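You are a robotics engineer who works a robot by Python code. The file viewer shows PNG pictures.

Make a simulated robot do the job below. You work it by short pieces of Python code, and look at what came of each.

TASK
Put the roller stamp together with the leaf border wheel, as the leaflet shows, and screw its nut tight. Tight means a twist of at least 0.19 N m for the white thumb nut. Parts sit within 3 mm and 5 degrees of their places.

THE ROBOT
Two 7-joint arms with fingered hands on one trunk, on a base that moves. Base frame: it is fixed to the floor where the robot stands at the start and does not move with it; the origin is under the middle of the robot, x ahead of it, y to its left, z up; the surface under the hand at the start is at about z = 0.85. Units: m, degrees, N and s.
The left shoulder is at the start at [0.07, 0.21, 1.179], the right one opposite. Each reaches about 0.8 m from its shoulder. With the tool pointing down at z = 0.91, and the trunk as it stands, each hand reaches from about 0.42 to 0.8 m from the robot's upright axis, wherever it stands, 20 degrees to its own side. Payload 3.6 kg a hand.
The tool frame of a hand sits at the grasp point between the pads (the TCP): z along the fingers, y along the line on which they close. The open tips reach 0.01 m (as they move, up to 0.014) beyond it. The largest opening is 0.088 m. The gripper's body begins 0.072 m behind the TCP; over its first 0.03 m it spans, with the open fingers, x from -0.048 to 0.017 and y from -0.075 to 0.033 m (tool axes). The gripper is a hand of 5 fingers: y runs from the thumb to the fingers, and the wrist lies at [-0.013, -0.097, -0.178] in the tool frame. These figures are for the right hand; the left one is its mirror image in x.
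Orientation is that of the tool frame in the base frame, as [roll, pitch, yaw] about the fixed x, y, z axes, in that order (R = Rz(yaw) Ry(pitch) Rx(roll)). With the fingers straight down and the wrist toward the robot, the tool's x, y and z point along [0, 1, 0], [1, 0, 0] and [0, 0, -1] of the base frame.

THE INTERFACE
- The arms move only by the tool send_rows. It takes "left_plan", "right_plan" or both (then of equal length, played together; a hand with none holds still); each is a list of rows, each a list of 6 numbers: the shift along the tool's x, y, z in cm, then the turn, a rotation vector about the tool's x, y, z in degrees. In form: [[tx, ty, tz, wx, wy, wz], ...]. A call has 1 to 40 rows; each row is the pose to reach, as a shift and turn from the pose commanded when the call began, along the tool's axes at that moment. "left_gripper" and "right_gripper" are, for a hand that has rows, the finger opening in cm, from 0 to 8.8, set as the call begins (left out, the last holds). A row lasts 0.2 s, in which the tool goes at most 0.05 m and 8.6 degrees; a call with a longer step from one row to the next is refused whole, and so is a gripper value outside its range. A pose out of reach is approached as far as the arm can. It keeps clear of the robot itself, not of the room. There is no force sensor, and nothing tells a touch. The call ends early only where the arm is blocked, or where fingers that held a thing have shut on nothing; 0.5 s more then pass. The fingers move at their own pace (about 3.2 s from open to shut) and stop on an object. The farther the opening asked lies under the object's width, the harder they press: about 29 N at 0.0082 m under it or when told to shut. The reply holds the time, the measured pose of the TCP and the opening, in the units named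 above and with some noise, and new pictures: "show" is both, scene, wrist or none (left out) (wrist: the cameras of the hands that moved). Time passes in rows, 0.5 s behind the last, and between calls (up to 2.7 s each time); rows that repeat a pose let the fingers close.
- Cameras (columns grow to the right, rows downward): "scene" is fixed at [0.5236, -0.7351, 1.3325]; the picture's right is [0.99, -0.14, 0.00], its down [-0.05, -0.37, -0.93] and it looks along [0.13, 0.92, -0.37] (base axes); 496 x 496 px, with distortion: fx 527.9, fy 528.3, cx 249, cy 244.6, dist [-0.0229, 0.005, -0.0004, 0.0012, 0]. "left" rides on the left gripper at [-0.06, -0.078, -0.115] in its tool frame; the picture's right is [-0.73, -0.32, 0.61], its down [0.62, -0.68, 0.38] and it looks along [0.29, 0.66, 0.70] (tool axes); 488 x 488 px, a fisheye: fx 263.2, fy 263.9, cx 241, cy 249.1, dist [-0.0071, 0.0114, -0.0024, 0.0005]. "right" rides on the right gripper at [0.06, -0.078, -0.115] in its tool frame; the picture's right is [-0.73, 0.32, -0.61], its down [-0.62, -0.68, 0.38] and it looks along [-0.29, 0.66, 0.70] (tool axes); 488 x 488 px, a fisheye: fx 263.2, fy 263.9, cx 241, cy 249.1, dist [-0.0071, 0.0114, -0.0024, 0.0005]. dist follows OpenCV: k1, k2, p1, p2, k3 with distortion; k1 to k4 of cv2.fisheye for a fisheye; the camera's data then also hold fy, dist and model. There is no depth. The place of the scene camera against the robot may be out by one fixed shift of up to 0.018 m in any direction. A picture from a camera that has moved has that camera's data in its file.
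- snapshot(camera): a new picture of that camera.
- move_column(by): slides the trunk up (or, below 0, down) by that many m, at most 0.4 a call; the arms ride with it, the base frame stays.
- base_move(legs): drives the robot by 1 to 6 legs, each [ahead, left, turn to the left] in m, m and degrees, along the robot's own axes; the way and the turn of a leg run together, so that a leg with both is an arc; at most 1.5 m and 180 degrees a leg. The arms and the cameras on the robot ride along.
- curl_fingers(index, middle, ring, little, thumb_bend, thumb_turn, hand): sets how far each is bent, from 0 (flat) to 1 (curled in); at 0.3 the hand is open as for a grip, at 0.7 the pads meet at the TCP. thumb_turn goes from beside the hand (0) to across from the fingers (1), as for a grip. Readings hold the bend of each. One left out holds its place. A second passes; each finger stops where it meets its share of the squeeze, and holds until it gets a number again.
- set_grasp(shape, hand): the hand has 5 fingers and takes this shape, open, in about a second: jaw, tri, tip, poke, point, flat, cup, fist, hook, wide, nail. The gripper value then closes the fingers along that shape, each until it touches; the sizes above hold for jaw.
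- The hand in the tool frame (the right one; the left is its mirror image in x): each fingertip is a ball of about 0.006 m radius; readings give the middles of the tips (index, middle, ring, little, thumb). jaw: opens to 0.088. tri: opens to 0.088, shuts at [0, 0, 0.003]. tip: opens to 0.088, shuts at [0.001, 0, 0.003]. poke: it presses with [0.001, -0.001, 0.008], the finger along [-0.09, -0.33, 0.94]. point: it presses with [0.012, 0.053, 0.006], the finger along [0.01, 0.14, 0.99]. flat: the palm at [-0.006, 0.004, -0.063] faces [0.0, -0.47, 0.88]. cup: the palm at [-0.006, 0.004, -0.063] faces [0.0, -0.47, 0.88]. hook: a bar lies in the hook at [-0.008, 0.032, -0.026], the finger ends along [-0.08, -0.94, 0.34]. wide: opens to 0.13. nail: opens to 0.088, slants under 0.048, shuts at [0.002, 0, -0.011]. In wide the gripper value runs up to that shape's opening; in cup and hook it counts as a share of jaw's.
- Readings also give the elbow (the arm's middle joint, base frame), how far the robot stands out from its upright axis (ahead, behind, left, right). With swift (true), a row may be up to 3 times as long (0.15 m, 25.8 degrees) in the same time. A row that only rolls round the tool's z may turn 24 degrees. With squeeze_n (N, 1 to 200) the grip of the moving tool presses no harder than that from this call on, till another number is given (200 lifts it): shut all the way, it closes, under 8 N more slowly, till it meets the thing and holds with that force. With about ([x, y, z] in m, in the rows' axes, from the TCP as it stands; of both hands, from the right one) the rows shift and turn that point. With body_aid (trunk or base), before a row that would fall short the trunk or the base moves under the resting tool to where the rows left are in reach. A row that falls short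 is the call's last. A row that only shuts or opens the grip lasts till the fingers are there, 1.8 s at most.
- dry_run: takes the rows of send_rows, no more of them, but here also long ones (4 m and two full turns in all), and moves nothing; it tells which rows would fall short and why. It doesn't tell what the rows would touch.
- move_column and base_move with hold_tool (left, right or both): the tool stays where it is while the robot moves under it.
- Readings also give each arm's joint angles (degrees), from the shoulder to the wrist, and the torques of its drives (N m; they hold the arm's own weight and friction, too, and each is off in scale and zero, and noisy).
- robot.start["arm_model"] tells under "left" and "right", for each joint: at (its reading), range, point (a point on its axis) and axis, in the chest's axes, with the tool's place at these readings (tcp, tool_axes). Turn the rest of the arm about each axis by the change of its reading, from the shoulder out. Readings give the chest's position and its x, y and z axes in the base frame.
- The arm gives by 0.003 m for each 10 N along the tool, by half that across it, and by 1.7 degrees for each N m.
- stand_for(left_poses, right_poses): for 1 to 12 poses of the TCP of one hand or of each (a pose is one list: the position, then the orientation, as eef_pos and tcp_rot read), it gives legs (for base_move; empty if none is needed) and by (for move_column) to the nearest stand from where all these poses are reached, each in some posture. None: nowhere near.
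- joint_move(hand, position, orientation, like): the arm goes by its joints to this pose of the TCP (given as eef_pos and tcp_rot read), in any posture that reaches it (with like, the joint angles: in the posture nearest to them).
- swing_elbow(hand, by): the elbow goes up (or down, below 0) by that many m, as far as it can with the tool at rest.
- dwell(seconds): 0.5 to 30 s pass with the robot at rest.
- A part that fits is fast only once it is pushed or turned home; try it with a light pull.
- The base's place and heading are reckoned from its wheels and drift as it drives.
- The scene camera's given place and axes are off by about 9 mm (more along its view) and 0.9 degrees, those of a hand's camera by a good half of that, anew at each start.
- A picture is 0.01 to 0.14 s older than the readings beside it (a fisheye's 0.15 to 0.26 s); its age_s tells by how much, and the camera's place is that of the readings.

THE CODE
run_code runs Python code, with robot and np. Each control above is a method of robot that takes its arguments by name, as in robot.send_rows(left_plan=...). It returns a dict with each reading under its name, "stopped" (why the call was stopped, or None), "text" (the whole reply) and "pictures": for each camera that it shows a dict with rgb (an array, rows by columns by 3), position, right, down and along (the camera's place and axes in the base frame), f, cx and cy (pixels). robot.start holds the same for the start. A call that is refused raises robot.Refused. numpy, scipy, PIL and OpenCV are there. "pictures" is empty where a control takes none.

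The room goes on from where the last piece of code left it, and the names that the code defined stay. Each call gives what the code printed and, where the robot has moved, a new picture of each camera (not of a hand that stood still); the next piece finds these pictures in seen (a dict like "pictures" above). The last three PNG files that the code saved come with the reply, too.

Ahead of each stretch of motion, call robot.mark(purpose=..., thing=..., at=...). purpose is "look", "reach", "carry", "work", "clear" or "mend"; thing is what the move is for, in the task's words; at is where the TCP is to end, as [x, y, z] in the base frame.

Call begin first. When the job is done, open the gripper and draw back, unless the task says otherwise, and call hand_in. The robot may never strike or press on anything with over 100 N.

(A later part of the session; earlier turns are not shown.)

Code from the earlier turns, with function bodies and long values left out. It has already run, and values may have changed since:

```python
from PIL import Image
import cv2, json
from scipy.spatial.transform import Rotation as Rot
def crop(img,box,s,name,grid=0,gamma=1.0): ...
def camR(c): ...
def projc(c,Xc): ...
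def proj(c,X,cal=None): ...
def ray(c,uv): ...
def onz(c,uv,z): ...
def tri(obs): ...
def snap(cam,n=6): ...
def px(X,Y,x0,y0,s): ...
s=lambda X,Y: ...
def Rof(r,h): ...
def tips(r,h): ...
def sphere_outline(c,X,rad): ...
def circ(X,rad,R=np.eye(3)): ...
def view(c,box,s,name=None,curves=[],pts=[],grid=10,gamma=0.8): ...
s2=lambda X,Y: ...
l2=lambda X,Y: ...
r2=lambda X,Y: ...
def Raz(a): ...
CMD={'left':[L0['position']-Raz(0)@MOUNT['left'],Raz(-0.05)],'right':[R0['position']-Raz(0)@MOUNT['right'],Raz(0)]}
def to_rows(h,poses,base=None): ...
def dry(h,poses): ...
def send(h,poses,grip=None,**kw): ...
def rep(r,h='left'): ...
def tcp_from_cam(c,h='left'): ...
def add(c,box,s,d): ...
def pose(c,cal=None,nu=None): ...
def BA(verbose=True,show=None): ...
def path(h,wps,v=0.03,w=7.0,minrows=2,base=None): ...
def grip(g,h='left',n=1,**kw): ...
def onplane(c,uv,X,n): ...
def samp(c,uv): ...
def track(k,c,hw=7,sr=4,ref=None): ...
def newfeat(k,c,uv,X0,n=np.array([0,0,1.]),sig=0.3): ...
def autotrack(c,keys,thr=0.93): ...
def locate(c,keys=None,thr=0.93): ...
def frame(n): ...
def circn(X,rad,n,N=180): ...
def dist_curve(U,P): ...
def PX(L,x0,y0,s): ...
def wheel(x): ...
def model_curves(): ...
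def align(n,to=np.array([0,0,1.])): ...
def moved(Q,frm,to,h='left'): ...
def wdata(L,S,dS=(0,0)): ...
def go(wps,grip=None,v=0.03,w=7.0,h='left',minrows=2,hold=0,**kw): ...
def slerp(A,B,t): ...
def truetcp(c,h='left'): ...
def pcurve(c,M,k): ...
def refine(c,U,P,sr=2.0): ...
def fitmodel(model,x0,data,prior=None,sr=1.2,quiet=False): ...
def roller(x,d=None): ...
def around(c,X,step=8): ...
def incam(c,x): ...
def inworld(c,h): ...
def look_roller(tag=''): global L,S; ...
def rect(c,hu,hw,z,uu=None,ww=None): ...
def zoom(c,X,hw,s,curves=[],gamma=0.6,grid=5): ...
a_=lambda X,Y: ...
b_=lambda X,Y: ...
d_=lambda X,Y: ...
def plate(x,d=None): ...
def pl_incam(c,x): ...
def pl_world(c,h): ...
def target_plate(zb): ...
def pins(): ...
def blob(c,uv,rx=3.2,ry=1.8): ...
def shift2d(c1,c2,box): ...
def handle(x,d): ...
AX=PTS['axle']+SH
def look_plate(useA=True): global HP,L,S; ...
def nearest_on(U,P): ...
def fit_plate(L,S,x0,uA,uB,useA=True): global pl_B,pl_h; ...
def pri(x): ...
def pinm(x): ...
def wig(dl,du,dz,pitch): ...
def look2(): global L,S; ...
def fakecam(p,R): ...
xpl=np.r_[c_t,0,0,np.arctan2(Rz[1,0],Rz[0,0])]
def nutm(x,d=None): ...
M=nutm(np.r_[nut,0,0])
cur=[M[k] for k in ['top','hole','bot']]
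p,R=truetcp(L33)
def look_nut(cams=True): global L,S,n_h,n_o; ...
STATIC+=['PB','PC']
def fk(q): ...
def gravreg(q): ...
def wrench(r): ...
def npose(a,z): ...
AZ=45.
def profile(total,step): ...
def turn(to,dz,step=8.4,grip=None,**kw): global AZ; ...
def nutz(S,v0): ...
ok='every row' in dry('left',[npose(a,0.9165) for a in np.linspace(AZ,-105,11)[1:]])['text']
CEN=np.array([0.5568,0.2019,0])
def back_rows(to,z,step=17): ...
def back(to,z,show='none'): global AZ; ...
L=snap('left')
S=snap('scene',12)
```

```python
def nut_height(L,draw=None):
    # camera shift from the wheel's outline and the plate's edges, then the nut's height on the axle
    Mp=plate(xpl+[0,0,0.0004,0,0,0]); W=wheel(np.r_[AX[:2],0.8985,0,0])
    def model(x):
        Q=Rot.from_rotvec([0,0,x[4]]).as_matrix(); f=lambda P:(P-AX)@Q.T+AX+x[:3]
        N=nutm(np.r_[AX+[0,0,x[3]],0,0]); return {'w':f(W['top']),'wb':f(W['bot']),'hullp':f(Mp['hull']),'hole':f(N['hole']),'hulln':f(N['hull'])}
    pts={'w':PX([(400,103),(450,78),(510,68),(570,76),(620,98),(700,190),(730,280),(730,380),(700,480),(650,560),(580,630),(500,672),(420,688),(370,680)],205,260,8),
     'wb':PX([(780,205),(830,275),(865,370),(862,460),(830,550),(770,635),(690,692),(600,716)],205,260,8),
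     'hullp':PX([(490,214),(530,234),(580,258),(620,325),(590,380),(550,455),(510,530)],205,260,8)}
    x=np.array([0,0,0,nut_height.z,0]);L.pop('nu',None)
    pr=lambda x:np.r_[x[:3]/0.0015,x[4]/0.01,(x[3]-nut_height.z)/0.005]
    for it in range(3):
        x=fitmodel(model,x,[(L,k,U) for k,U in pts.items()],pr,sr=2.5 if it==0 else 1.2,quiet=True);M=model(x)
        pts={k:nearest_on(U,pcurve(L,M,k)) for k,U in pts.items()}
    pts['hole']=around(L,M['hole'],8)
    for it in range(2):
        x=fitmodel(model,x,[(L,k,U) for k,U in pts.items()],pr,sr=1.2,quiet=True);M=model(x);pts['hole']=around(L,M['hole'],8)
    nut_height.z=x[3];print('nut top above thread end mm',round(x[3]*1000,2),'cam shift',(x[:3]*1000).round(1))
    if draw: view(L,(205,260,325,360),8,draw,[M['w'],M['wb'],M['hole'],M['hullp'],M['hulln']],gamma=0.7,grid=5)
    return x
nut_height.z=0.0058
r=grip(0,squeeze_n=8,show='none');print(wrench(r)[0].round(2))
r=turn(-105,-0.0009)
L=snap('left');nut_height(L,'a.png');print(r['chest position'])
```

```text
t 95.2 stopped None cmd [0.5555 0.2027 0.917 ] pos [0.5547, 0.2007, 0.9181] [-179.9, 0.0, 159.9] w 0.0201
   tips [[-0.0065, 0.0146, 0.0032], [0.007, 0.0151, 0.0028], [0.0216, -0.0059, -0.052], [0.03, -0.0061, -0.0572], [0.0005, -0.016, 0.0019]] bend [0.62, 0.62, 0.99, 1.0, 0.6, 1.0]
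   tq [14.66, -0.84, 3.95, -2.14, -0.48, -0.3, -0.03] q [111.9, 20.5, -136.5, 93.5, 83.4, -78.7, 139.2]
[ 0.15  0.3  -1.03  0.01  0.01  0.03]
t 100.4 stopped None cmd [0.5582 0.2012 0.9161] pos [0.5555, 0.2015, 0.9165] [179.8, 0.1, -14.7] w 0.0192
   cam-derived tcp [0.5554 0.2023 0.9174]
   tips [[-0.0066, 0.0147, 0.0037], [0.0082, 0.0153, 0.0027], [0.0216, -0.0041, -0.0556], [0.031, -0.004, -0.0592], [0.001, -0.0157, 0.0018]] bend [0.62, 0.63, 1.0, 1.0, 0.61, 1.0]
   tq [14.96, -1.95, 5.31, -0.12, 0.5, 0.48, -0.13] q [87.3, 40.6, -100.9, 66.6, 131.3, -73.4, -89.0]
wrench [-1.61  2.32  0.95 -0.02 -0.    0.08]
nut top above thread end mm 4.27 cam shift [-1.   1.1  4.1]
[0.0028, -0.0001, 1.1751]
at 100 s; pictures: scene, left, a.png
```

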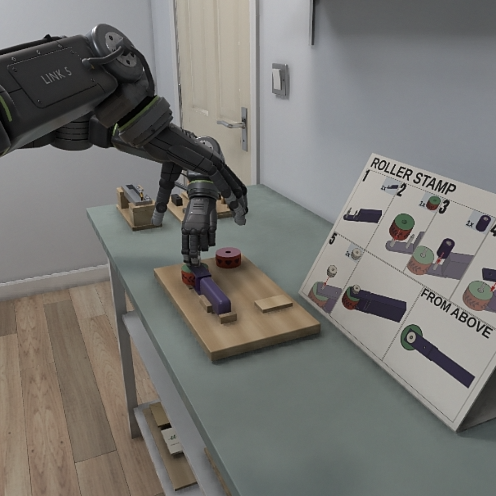

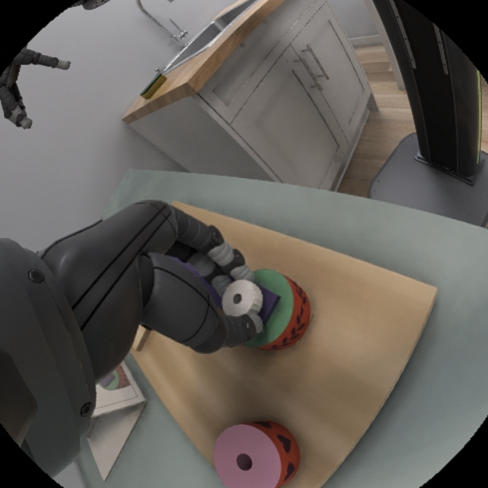

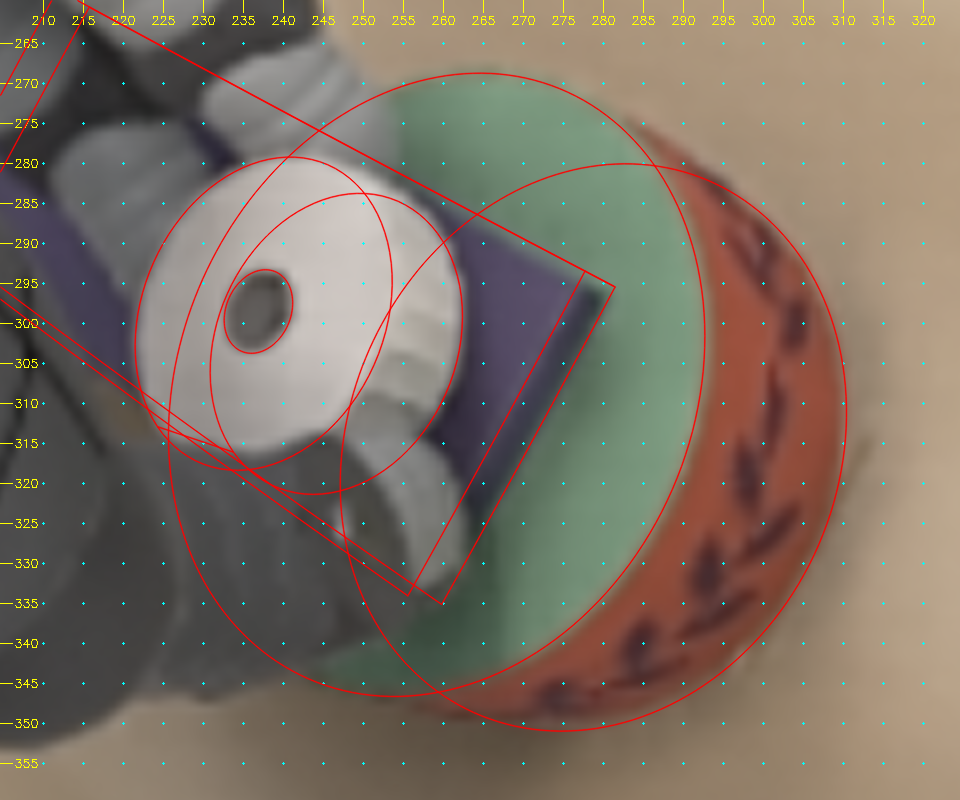

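```python
Lref=L
def match(c,ref,uv,hw=7,sr=6):
    U=4;gx=np.arange(-hw*U,hw*U+1)/U;gy=np.arange(-(hw+sr)*U,(hw+sr)*U+1)/U
    T=samp(ref,np.array(uv)+np.stack(np.meshgrid(gx,gx),-1).reshape(-1,2)).reshape(len(gx),-1,3).astype(np.float32)
    I=samp(c,np.array(uv)+np.stack(np.meshgrid(gy,gy),-1).reshape(-1,2)).reshape(len(gy),-1,3).astype(np.float32)
    m=cv2.matchTemplate(I,T,cv2.TM_CCOEFF_NORMED);j,i=np.unravel_index(m.argmax(),m.shape);return np.array(uv)+np.array([i,j])/U-sr,m.max()
def nh(c):
    h,a=match(c,Lref,(236.8,298.5));k,b=match(c,Lref,(280.2,296.0))
    C=plate(xpl)['bot'][0]; X=onz(c,k,C[2]); t,v=ray(c,h); t=t+(C-X); s_=((AX-t)[:2]@v[:2])/(v[:2]@v[:2]); print('hole',h,'corner',k,round(a,2),round(b,2),'nut top',((t+s_*v-AX)*1000).round(2))
nh(L)
def stroke(z,dz,a0=70,a1=-105,sq=8):
    global L,S
    r=back(a0,z); S=snap('scene',12)
    r=grip(0,squeeze_n=sq,show='none');print(wrench(r)[0].round(2))
    La=snap('left')
    r=turn(a1,dz)
    L=snap('left')
    Image.fromarray(np.hstack([view(La,(205,260,295,350),7,gamma=0.7,grid=5),view(L,(205,260,295,350),7,gamma=0.7,grid=5)])).save('a.png')
    view(S,(172,238,220,286),16,'c.png',[],gamma=0.7,grid=2)
    return r
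r=stroke(0.9173,-0.0009);nh(L)
```

```text
hole [236.8 298.5] corner [280.2 296. ] 1.0 1.0 nut top [-0.45 -0.19  4.57]
t 101.9 stopped None cmd [0.5582 0.2012 0.9161] pos [0.5563, 0.2006, 0.9169] [179.8, 0.2, -14.8] w 0.0301
   tips [[-0.0084, 0.0215, 0.0042], [0.0069, 0.0219, 0.0032], [0.0214, -0.0063, -0.0485], [0.031, -0.0057, -0.0524], [-0.0003, -0.0219, 0.0037]] bend [0.56, 0.57, 0.96, 0.97, 0.56, 1.0]
   tq [15.01, -0.67, 5.08, -0.59, 0.35, 0.05, 0.01] q [87.2, 40.6, -100.8, 66.5, 131.3, -73.5, -89.0]
t 104.9 stopped None cmd [0.5555 0.2027 0.9173] pos [0.555, 0.1999, 0.9183] [-180.0, 0.1, 160.1] w 0.0305
   tips [[-0.008, 0.0221, 0.0044], [0.0069, 0.0219, 0.0032], [0.0213, -0.0061, -0.0468], [0.0298, -0.0069, -0.0521], [-0.0003, -0.0219, 0.0037]] bend [0.55, 0.57, 0.95, 0.96, 0.56, 1.0]
   tq [14.9, -1.2, 3.58, -2.3, -0.44, -0.32, 0.0] q [111.3, 21.1, -135.5, 93.5, 82.6, -79.4, 139.2]
wrench [-0.06  0.07 -0.76  0.01  0.   -0.02]
t 106.6 stopped None cmd [0.5555 0.2027 0.9173] pos [0.5549, 0.1998, 0.9183] [180.0, -0.2, 160.0] w 0.0174
   tips [[-0.0085, 0.014, 0.004], [0.0078, 0.0148, 0.0027], [0.0205, -0.0057, -0.0516], [0.0301, -0.0063, -0.0573], [-0.0006, -0.0158, 0.0024]] bend [0.61, 0.62, 1.0, 1.0, 0.62, 1.0]
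   tq [14.59, -0.85, 3.94, -2.02, -0.48, -0.27, -0.04] q [111.3, 21.0, -135.5, 93.4, 82.8, -79.5, 139.1]
[ 0.1   0.27 -0.71  0.01  0.01  0.04]
t 111.9 stopped None cmd [0.5582 0.2012 0.9164] pos [0.5575, 0.1998, 0.9174] [179.6, 0.2, -14.7] w 0.0176
   cam-derived tcp [0.5567 0.2006 0.9164]
   tips [[-0.0069, 0.0146, 0.0043], [0.0067, 0.0149, 0.0023], [0.0205, -0.0037, -0.0543], [0.0305, -0.0048, -0.0586], [0.001, -0.0158, 0.0022]] bend [0.61, 0.62, 1.0, 1.0, 0.61, 1.0]
   tq [15.04, -1.47, 5.23, -0.27, 0.47, 0.22, -0.02] q [87.6, 40.5, -101.2, 66.4, 131.8, -73.6, -89.0]
wrench [-0.42  1.28  0.14 -0.03 -0.01  0.  ]
hole [240.05 297.25] corner [282.95 294.  ] 0.99 0.99 nut top [-0.14 -0.06  3.53]
at 112 s; pictures: scene, a.png, c.png
```

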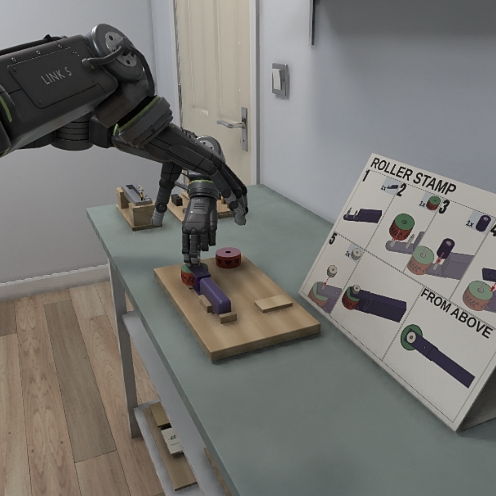

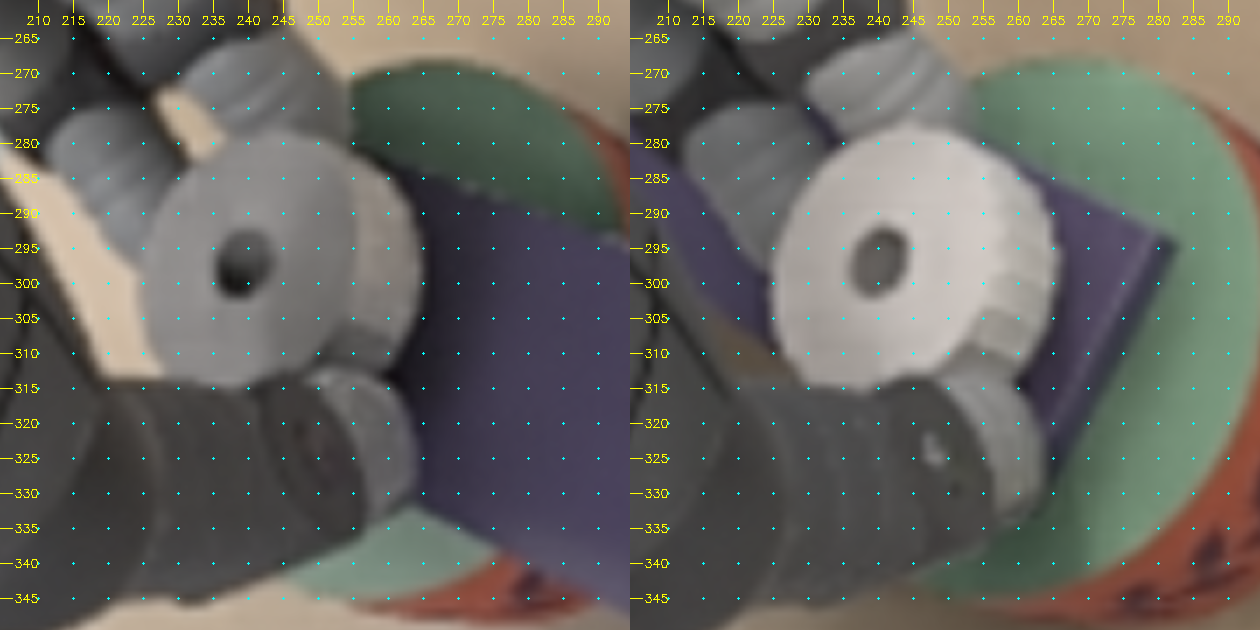

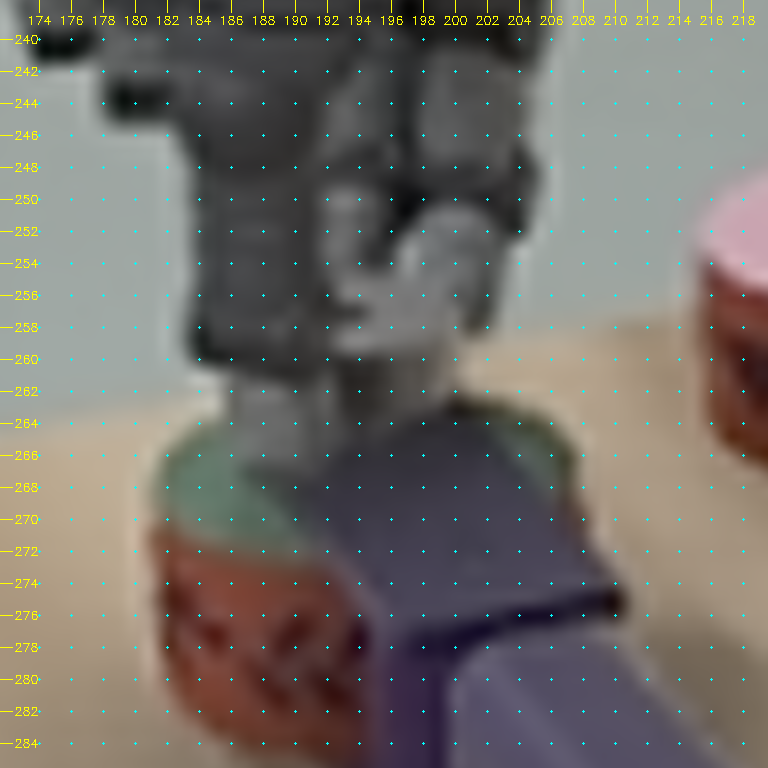

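```python
r=stroke(0.9168,-0.0009);nh(L)
```

```text
t 113.5 stopped None cmd [0.5582 0.2012 0.9164] pos [0.5579, 0.1994, 0.9172] [179.7, 0.2, -14.8] w 0.0318
   tips [[-0.0072, 0.0216, 0.0031], [0.0085, 0.0226, 0.0032], [0.0213, -0.0064, -0.0459], [0.0306, -0.0072, -0.0516], [0.0003, -0.023, 0.0036]] bend [0.55, 0.56, 0.95, 0.96, 0.56, 1.0]
   tq [14.83, -0.33, 5.16, -0.44, 0.38, 0.04, -0.01] q [87.7, 40.5, -101.2, 66.4, 131.8, -73.5, -88.9]
t 116.5 stopped None cmd [0.5555 0.2027 0.9168] pos [0.5536, 0.2008, 0.9179] [180.0, 0.1, 160.1] w 0.0318
   tips [[-0.0072, 0.0216, 0.0031], [0.0085, 0.0226, 0.0032], [0.0213, -0.0064, -0.0459], [0.0306, -0.0072, -0.0516], [-0.0002, -0.0216, 0.0032]] bend [0.56, 0.56, 0.95, 0.96, 0.56, 1.0]
   tq [13.97, -1.16, 3.64, -2.21, -0.43, -0.34, 0.0] q [111.1, 21.3, -135.1, 93.5, 82.4, -79.7, 139.3]
wrench [ 0.   -0.1   0.14 -0.01  0.01 -0.03]
t 118.2 stopped None cmd [0.5555 0.2027 0.9168] pos [0.5537, 0.2008, 0.9176] [180.0, 0.0, 160.1] w 0.0185
   tips [[-0.0073, 0.0165, 0.0028], [0.0076, 0.0153, 0.0033], [0.0211, -0.0065, -0.0513], [0.0296, -0.0066, -0.057], [0.0003, -0.0161, 0.0023]] bend [0.61, 0.62, 0.99, 1.0, 0.62, 1.0]
   tq [14.66, -0.73, 4.02, -2.1, -0.43, -0.23, -0.04] q [111.0, 21.2, -135.1, 93.4, 82.5, -79.8, 139.1]
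[ 0.03  0.37 -0.68  0.03 -0.    0.03]
t 123.5 stopped None cmd [0.5582 0.2012 0.9159] pos [0.5563, 0.2003, 0.917] [179.6, 0.2, -14.8] w 0.0192
   cam-derived tcp [0.5565 0.2019 0.9166]
   tips [[-0.0069, 0.0149, 0.003], [0.0076, 0.0142, 0.0028], [0.0216, -0.0042, -0.0554], [0.0313, -0.0054, -0.0593], [0.0, -0.0163, 0.0023]] bend [0.62, 0.63, 1.0, 1.0, 0.61, 1.0]
   tq [15.32, -0.66, 5.3, 0.08, 0.49, 0.35, -0.03] q [87.7, 40.5, -101.4, 66.2, 131.9, -73.6, -89.2]
wrench [-0.79  1.08 -0.12 -0.01  0.02 -0.03]
hole [238.8 298.5] corner [281.45 294.5 ] 0.99 0.99 nut top [0.18 0.07 3.18]
at 123 s; pictures: scene, a.png, c.png
```

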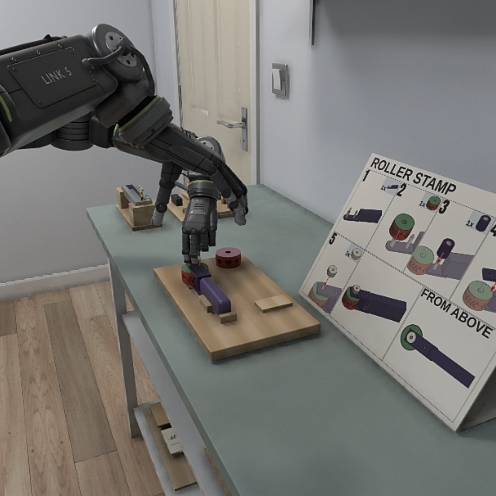

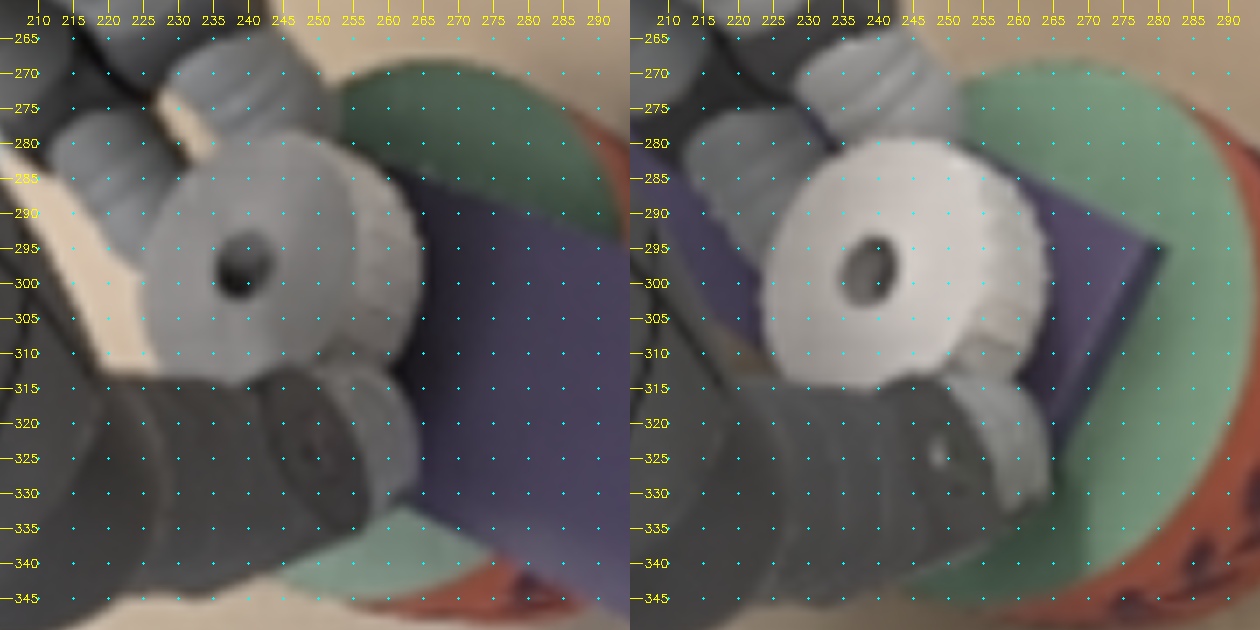

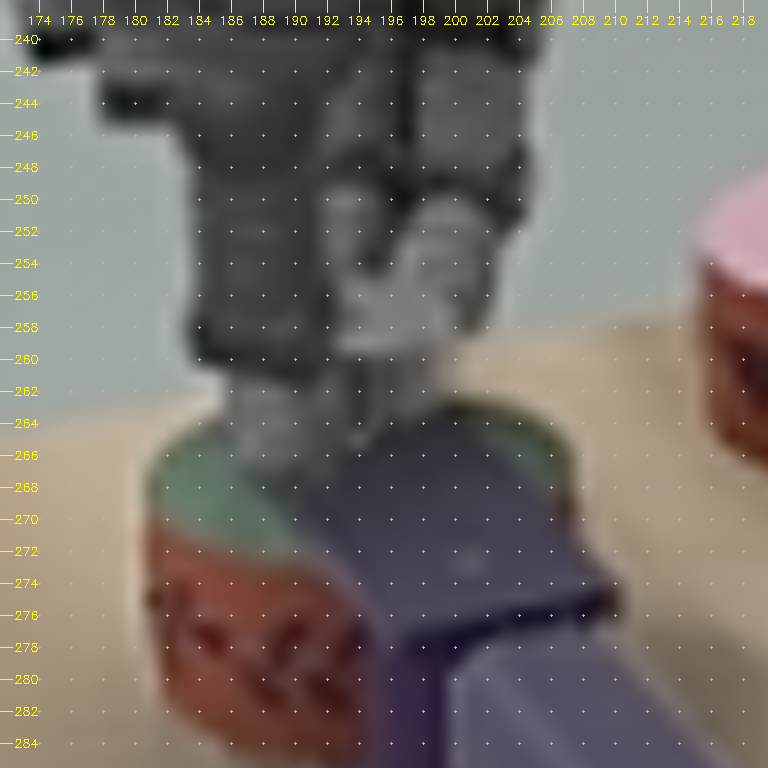

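```python
r=stroke(0.9165,-0.0006);nh(L)
```

```text
t 125.2 stopped None cmd [0.5582 0.2012 0.9159] pos [0.5566, 0.1998, 0.917] [179.6, 0.2, -14.7] w 0.0308
   tips [[-0.0071, 0.0206, 0.003], [0.007, 0.0208, 0.003], [0.0208, -0.0046, -0.0485], [0.0314, -0.0053, -0.0538], [-0.0002, -0.0222, 0.0022]] bend [0.56, 0.56, 0.97, 0.98, 0.56, 1.0]
   tq [14.69, -0.38, 5.09, -0.6, 0.38, 0.04, -0.03] q [87.7, 40.5, -101.4, 66.2, 131.9, -73.5, -89.1]
t 128.2 stopped None cmd [0.5555 0.2027 0.9165] pos [0.5528, 0.2009, 0.9185] [-180.0, -0.3, 160.0] w 0.0309
   tips [[-0.0071, 0.0206, 0.003], [0.007, 0.0208, 0.003], [0.0216, -0.0055, -0.0456], [0.0303, -0.0064, -0.0519], [-0.0002, -0.0222, 0.0022]] bend [0.56, 0.56, 0.95, 0.97, 0.56, 1.0]
   tq [14.07, -1.23, 3.71, -2.38, -0.4, -0.32, -0.05] q [112.0, 20.2, -136.9, 93.3, 83.8, -78.3, 139.2]
wrench [ 0.19  0.16 -0.3  -0.01 -0.01  0.02]
t 129.9 stopped None cmd [0.5555 0.2027 0.9165] pos [0.5528, 0.2008, 0.918] [-180.0, -0.4, 160.0] w 0.0206
   tips [[-0.0064, 0.0156, 0.0032], [0.007, 0.015, 0.0035], [0.0206, -0.0054, -0.0517], [0.0301, -0.0058, -0.0569], [0.0007, -0.016, 0.002]] bend [0.61, 0.62, 0.99, 1.0, 0.61, 1.0]
   tq [14.9, -0.71, 3.75, -2.05, -0.5, -0.31, -0.02] q [111.9, 20.1, -136.9, 93.3, 83.8, -78.4, 139.1]
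[ 0.12  0.15 -1.04  0.02  0.02  0.03]
t 135.1 stopped None cmd [0.5582 0.2012 0.9159] pos [0.5566, 0.2003, 0.9173] [179.6, -0.1, -14.9] w 0.0194
   cam-derived tcp [0.5561 0.2024 0.9151]
   tips [[-0.0069, 0.0146, 0.0029], [0.0071, 0.0137, 0.0033], [0.0215, -0.004, -0.0541], [0.0311, -0.0041, -0.0587], [0.0007, -0.016, 0.002]] bend [0.62, 0.63, 1.0, 1.0, 0.62, 1.0]
   tq [14.78, -1.27, 5.43, -0.34, 0.57, 0.08, -0.07] q [87.2, 40.6, -100.8, 66.3, 131.5, -73.5, -89.4]
wrench [ 0.    1.05 -0.33 -0.   -0.01  0.07]
hole [239.8 297.5] corner [282.45 292.25] 0.99 0.99 nut top [0.7  0.28 2.48]
at 135 s; pictures: scene, a.png, c.png
```

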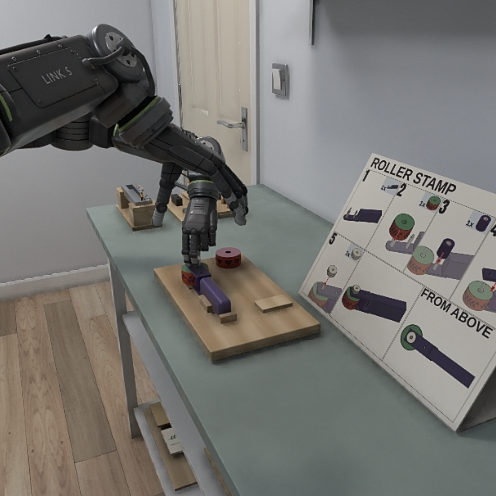

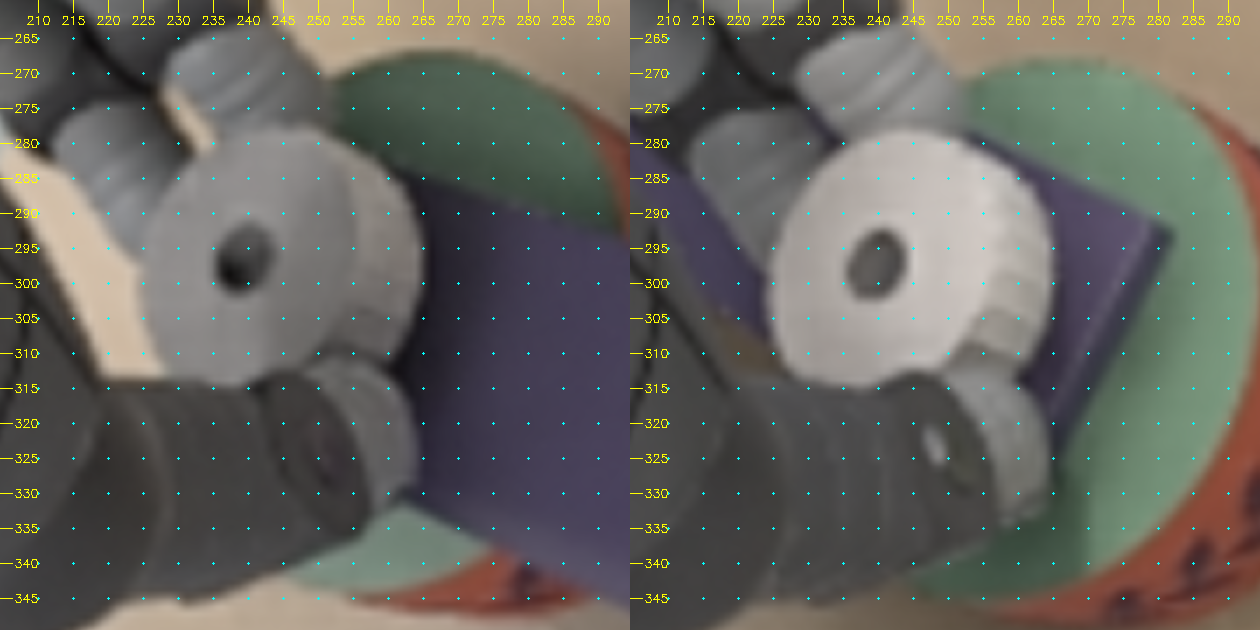

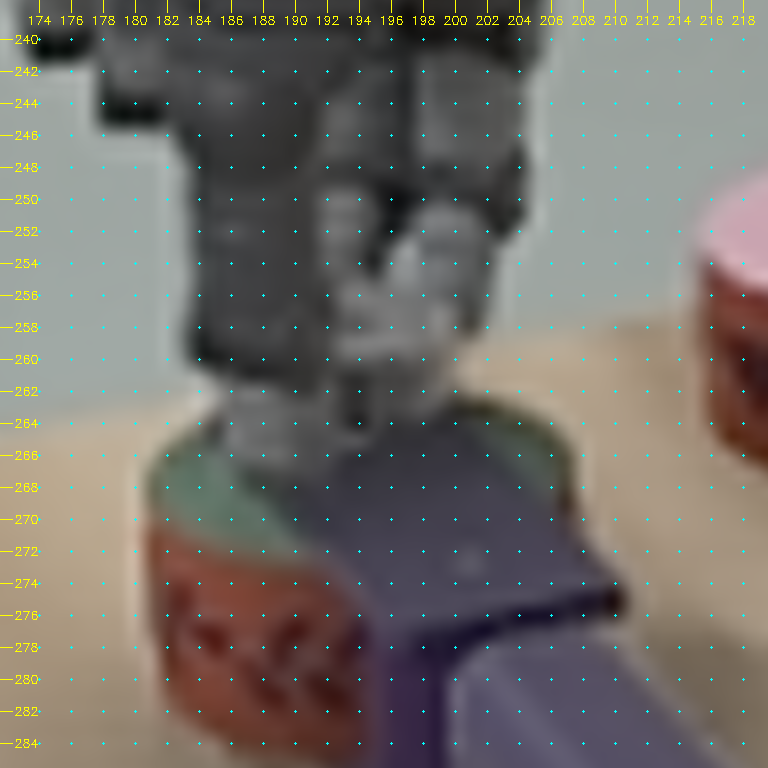

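```python
L5e=L;S5e=S
r=back(45,0.9163,show='wrist')
S=snap('scene',24);nutz(S,257.5);S6s=S
M=nutm(np.r_[AX+[0,0,0.003],0,0]);Mp=plate(xpl);cur=[M[k] for k in ['top','hole','bot']]+[Mp[k] for k in ['top','B']]
view(S,(172,238,220,286),20,'c.png',cur,gamma=0.7,grid=2);
L=snap('left');view(L,(205,260,295,350),10,'a.png',gamma=0.7,grid=5);
```

```text
t 136.8 stopped None cmd [0.5582 0.2012 0.9159] pos [0.5567, 0.2, 0.9175] [179.6, 0.0, -15.0] w 0.0301
   tips [[-0.0076, 0.0209, 0.0027], [0.0069, 0.0208, 0.0024], [0.0209, -0.0056, -0.0483], [0.0301, -0.0074, -0.0523], [-0.0006, -0.0223, 0.0024]] bend [0.56, 0.56, 0.96, 0.97, 0.57, 1.0]
   tq [14.83, -0.11, 5.18, -0.41, 0.38, 0.06, -0.01] q [87.2, 40.5, -100.8, 66.2, 131.5, -73.5, -89.4]
t 139.6 stopped None cmd [0.556  0.2032 0.9163] pos [0.5549, 0.2024, 0.9168] [-180.0, 0.3, 135.0] w 0.0288
   cam-derived tcp [0.5535 0.2044 0.918 ]
   tips [[-0.0067, 0.0223, 0.0036], [0.0069, 0.0208, 0.0024], [0.0212, -0.0055, -0.0457], [0.0312, -0.007, -0.0523], [-0.0006, -0.0223, 0.0024]] bend [0.55, 0.56, 0.95, 0.96, 0.57, 1.0]
   tq [14.05, -1.89, 4.77, -1.51, -0.45, -0.21, 0.0] q [106.0, 33.9, -125.5, 103.5, 61.9, -77.4, 121.5]
wrench [ 0.25  0.17 -0.88 -0.   -0.01 -0.04]
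nut hole px [193.946 257.831] rel axle [0.42 0.   3.72]
at 140 s; pictures: scene, left, c.png, a.png
```

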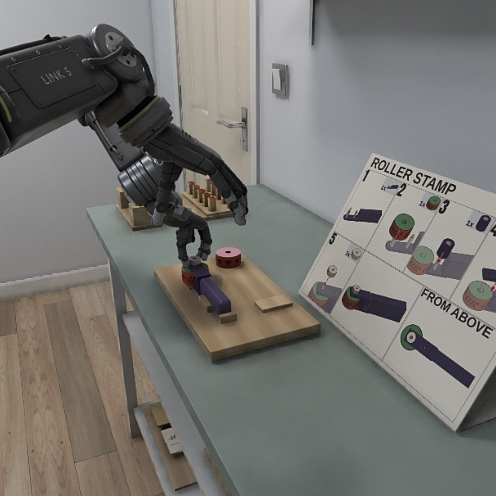

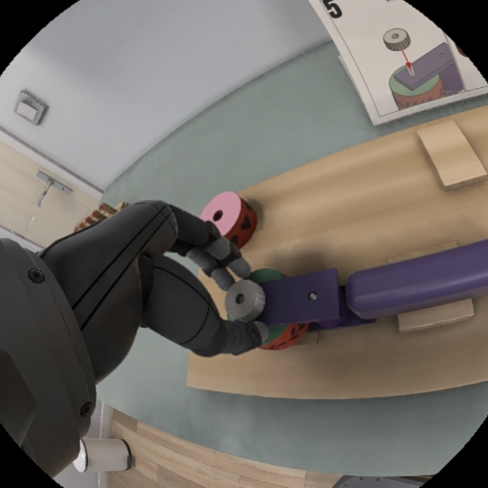

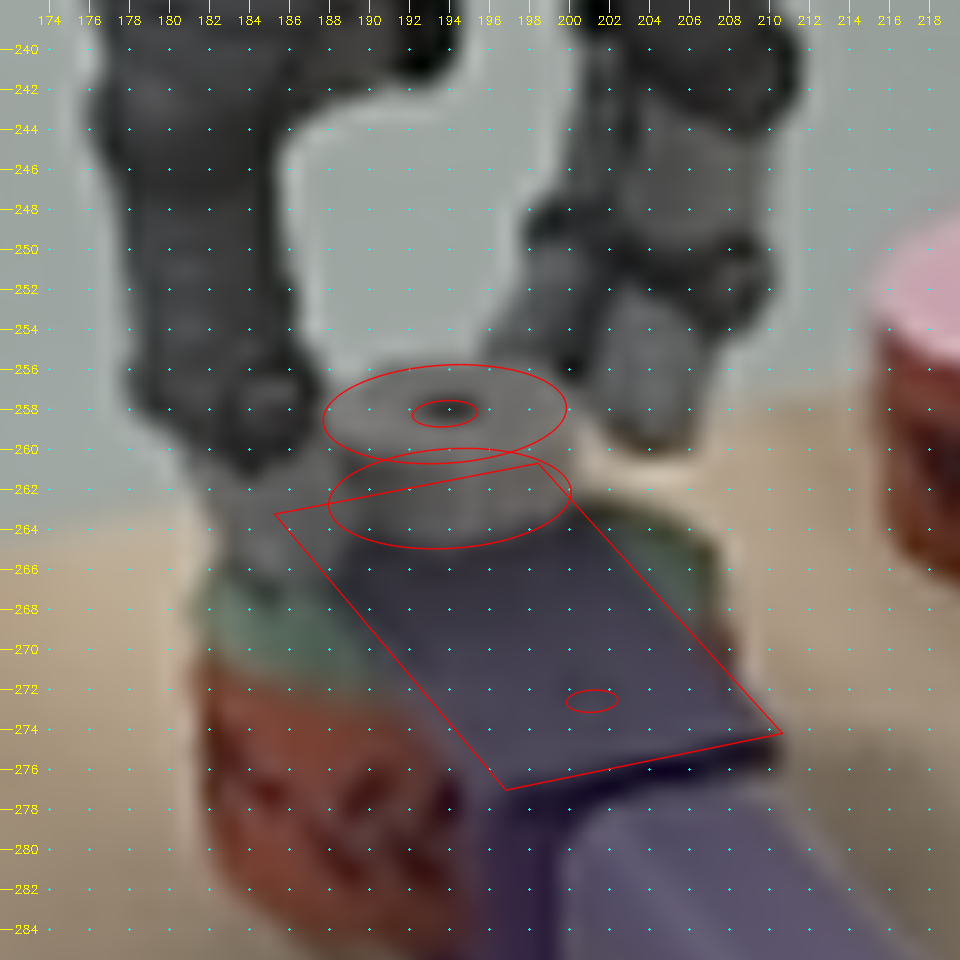

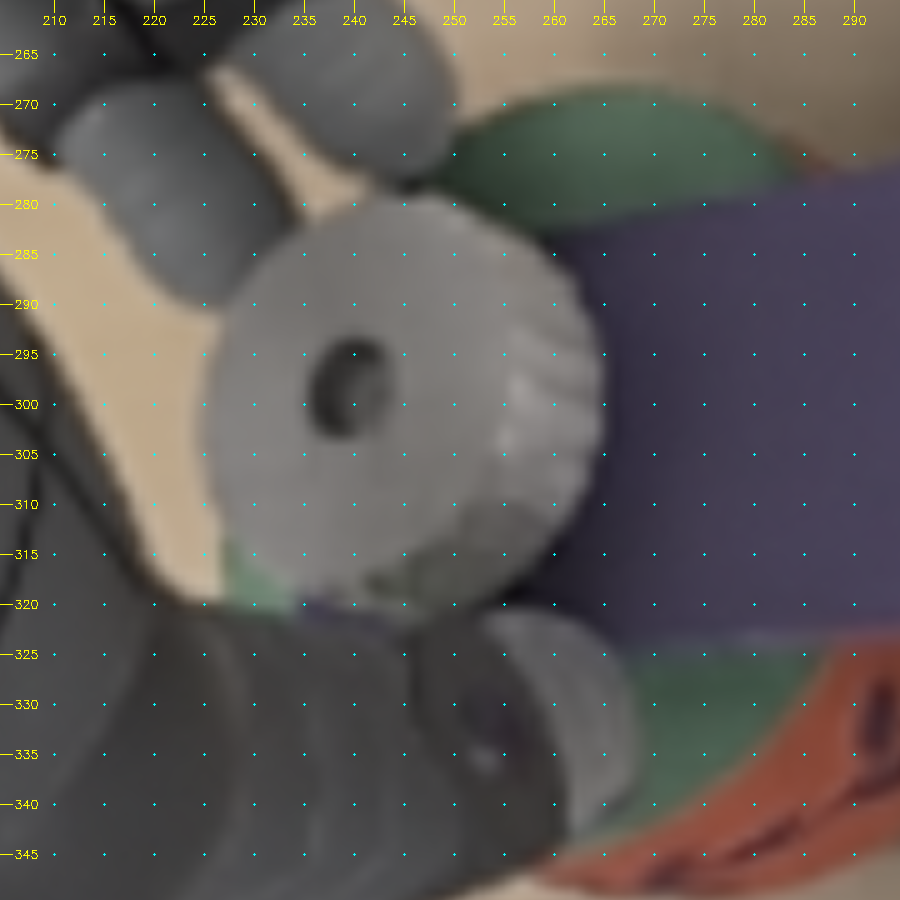

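```python
def pair(La,L): Image.fromarray(np.hstack([view(La,(205,260,295,350),7,gamma=0.7,grid=5),view(L,(205,260,295,350),7,gamma=0.7,grid=5)])).save('a.png')
r=grip(0,squeeze_n=8,show='none');print(wrench(r)[0].round(2));La=snap('left')
r=turn(-105,-0.0005);L=snap('left');nh(L);pair(La,L)
```

```text
t 141.3 stopped None cmd [0.556  0.2032 0.9163] pos [0.5549, 0.2023, 0.9167] [-180.0, 0.2, 135.0] w 0.0156
   tips [[-0.008, 0.0134, 0.0048], [0.0077, 0.0129, 0.0025], [0.0214, -0.0067, -0.0507], [0.0303, -0.0068, -0.0554], [0.0003, -0.0183, 0.0024]] bend [0.63, 0.64, 0.99, 1.0, 0.61, 1.0]
   tq [14.09, -0.97, 4.89, -1.16, -0.54, -0.15, -0.05] q [106.0, 33.8, -125.5, 103.4, 62.0, -77.5, 121.5]
[ 0.25 -0.08 -0.95  0.04  0.    0.05]
t 146.0 stopped None cmd [0.5582 0.2012 0.9158] pos [0.5569, 0.2017, 0.9185] [179.9, 0.2, -14.9] w 0.0157
   cam-derived tcp [0.5577 0.2021 0.9171]
   tips [[-0.0068, 0.0124, 0.0037], [0.0077, 0.0129, 0.0025], [0.0214, -0.0048, -0.0543], [0.0312, -0.0056, -0.0589], [0.0001, -0.0168, 0.003]] bend [0.62, 0.64, 1.0, 1.0, 0.61, 1.0]
   tq [14.82, -0.35, 5.63, -0.76, 0.27, 0.12, -0.12] q [87.0, 40.4, -100.5, 66.1, 131.1, -73.7, -89.0]
wrench [-0.75 -0.47 -0.56  0.   -0.    0.1 ]
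hole [239.8 300.5] corner [282.7 294.5] 0.99 0.99 nut top [1.23 0.51 2.72]
at 146 s; pictures: scene, left, a.png
```

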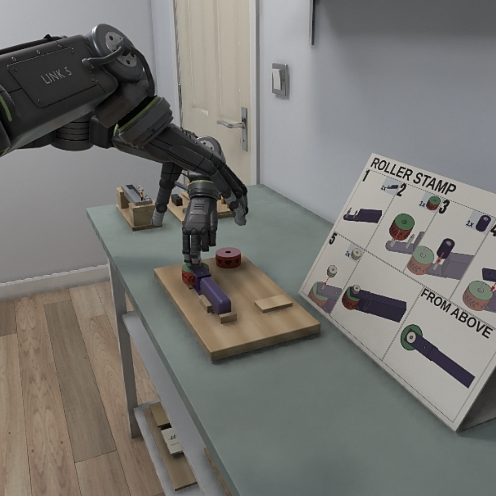

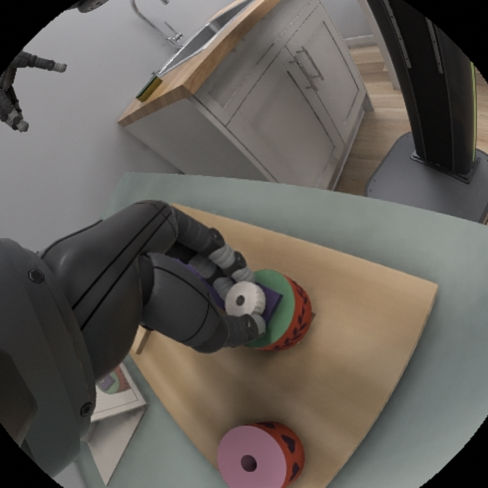

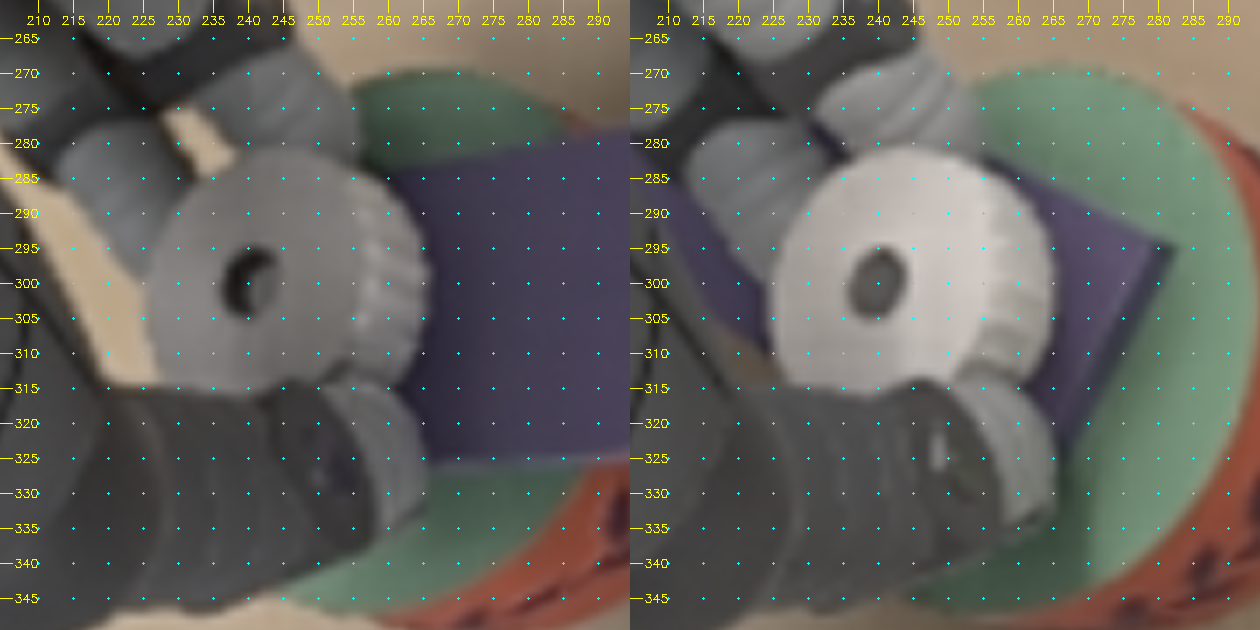

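```python
def rewind(z,a=45):
    global r,S,L
    r=back(a,z,show='wrist')
    S=snap('scene',24);nutz(S,258)
    M=nutm(np.r_[AX+[0,0,0.003],0,0]);Mp=plate(xpl);cur=[M[k] for k in ['top','hole','bot']]+[Mp[k] for k in ['top','B']]
    view(S,(172,238,220,286),20,'c.png',cur,gamma=0.7,grid=2);
    L=snap('left');view(L,(205,260,295,350),10,'b.png',gamma=0.7,grid=5)
rewind(0.916);S7s=S;print(shift2d(S6s,S7s,(190,255,198,267)))
```

```text
t 147.7 stopped None cmd [0.5582 0.2012 0.9158] pos [0.5572, 0.2021, 0.9187] [179.9, 0.2, -14.9] w 0.0317
   tips [[-0.0072, 0.0215, 0.0027], [0.0081, 0.0208, 0.003], [0.0214, -0.0063, -0.0472], [0.0298, -0.0069, -0.0529], [-0.0003, -0.0221, 0.0017]] bend [0.56, 0.56, 0.95, 0.97, 0.56, 1.0]
   tq [14.77, -0.36, 5.17, -0.6, 0.36, 0.05, -0.01] q [87.0, 40.4, -100.5, 66.1, 131.1, -73.7, -89.0]
t 150.6 stopped None cmd [0.556  0.2032 0.916 ] pos [0.5544, 0.2008, 0.9178] [-179.8, 0.0, 135.0] w 0.03
   cam-derived tcp [0.5558 0.2024 0.918 ]
   tips [[-0.0079, 0.0206, 0.0038], [0.0081, 0.0208, 0.003], [0.0214, -0.0063, -0.0472], [0.0305, -0.0069, -0.0516], [-0.0003, -0.0221, 0.0017]] bend [0.55, 0.56, 0.95, 0.96, 0.56, 1.0]
   tq [14.02, -1.56, 4.68, -1.23, -0.5, -0.2, -0.03] q [105.7, 33.7, -125.2, 103.1, 62.2, -77.9, 121.3]
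wrench [ 0.34  0.   -0.73  0.01  0.    0.01]
nut hole px [194.2288 257.8826] rel axle [0.97 0.   3.57]
[0.2146 0.1614 1.0241 0.731 ]
at 151 s; pictures: scene, left, c.png, b.png
```

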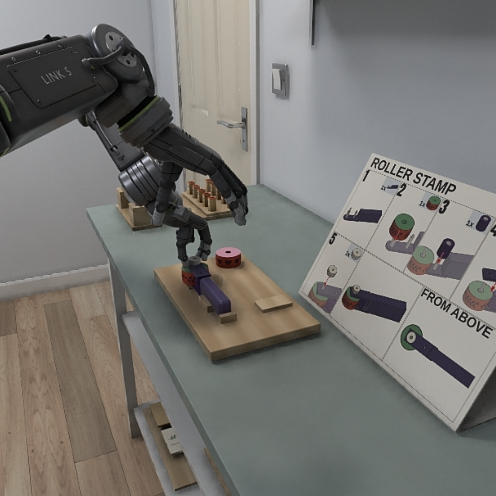

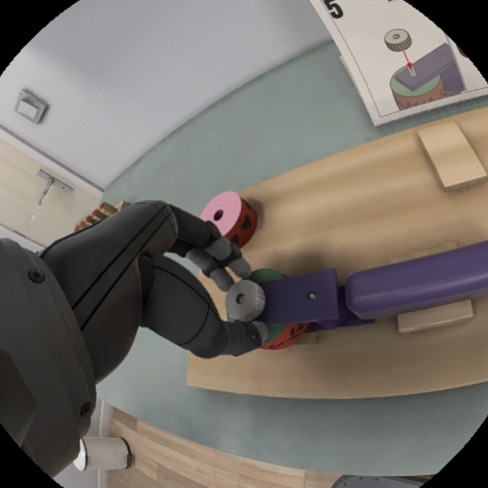

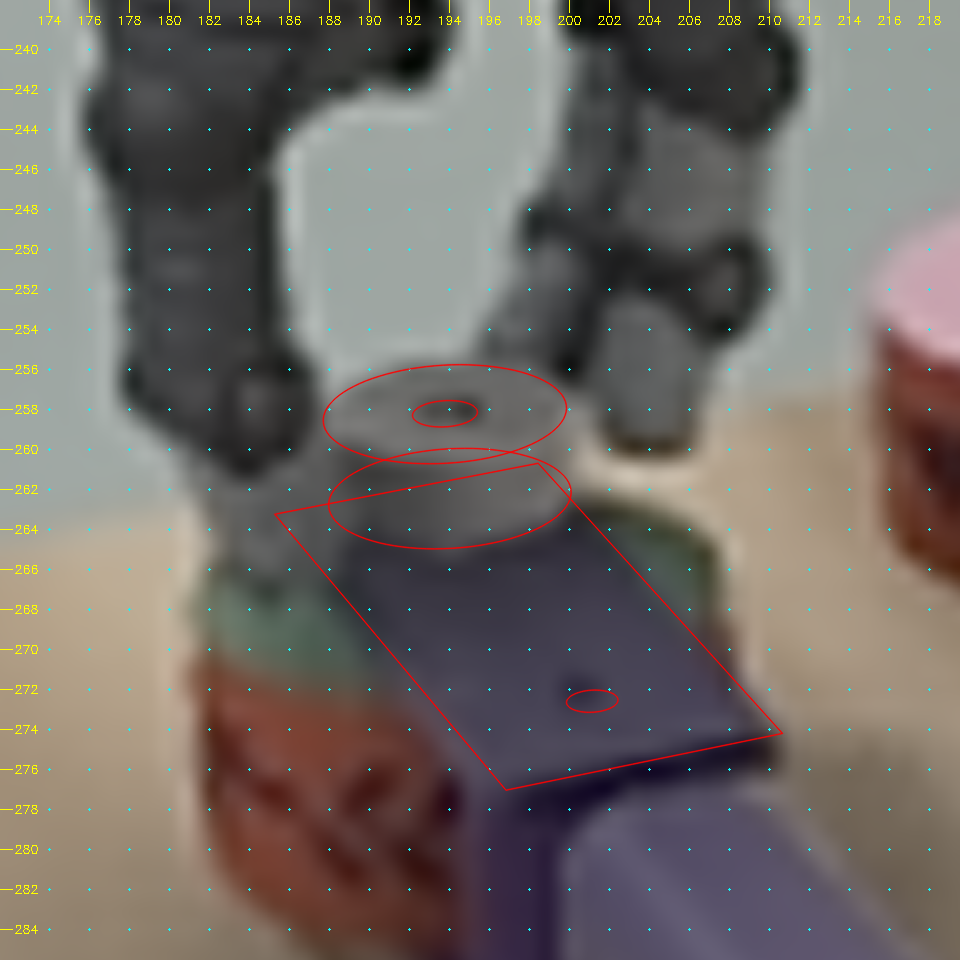

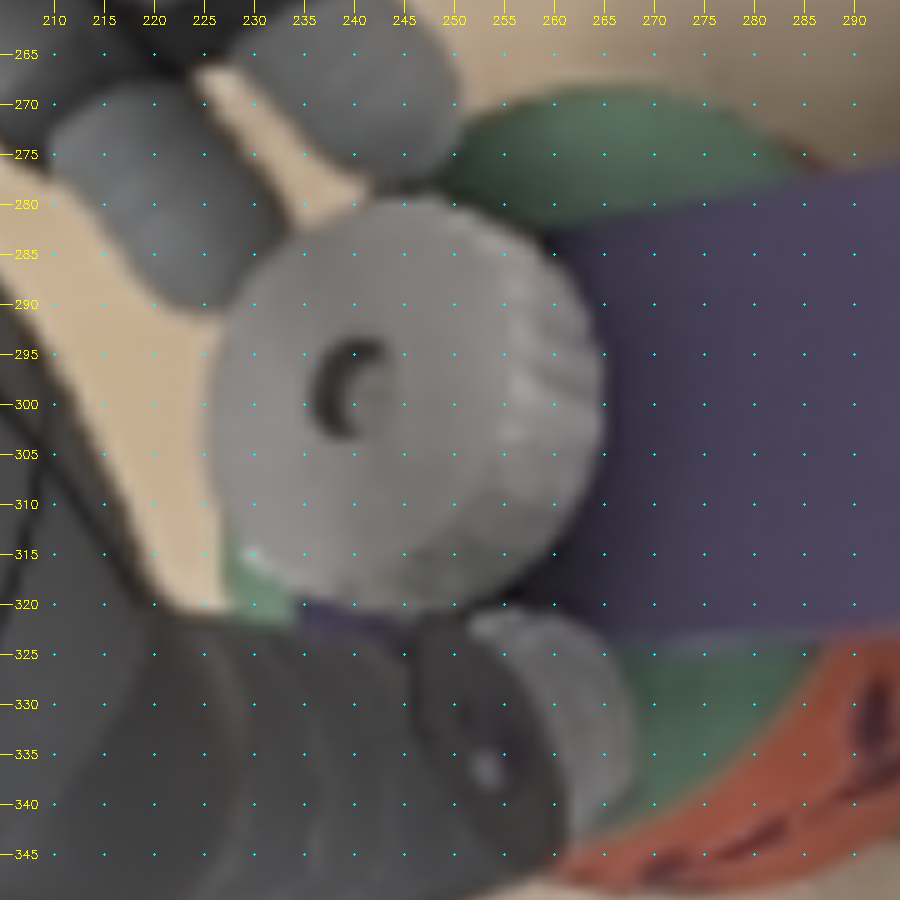

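```python
import inspect
print(AZ, CMD['left'][0])
L=snap('left'); S=snap('scene')
from PIL import Image
Image.fromarray(np.asarray(L['rgb']).astype(np.uint8)).resize((976,976)).save('l.png')
Image.fromarray(np.asarray(S['rgb']).astype(np.uint8)).resize((992,992)).save('s.png')
```

```text
45 [0.556  0.2032 0.916 ]
at 151 s; pictures: l.png, s.png
```

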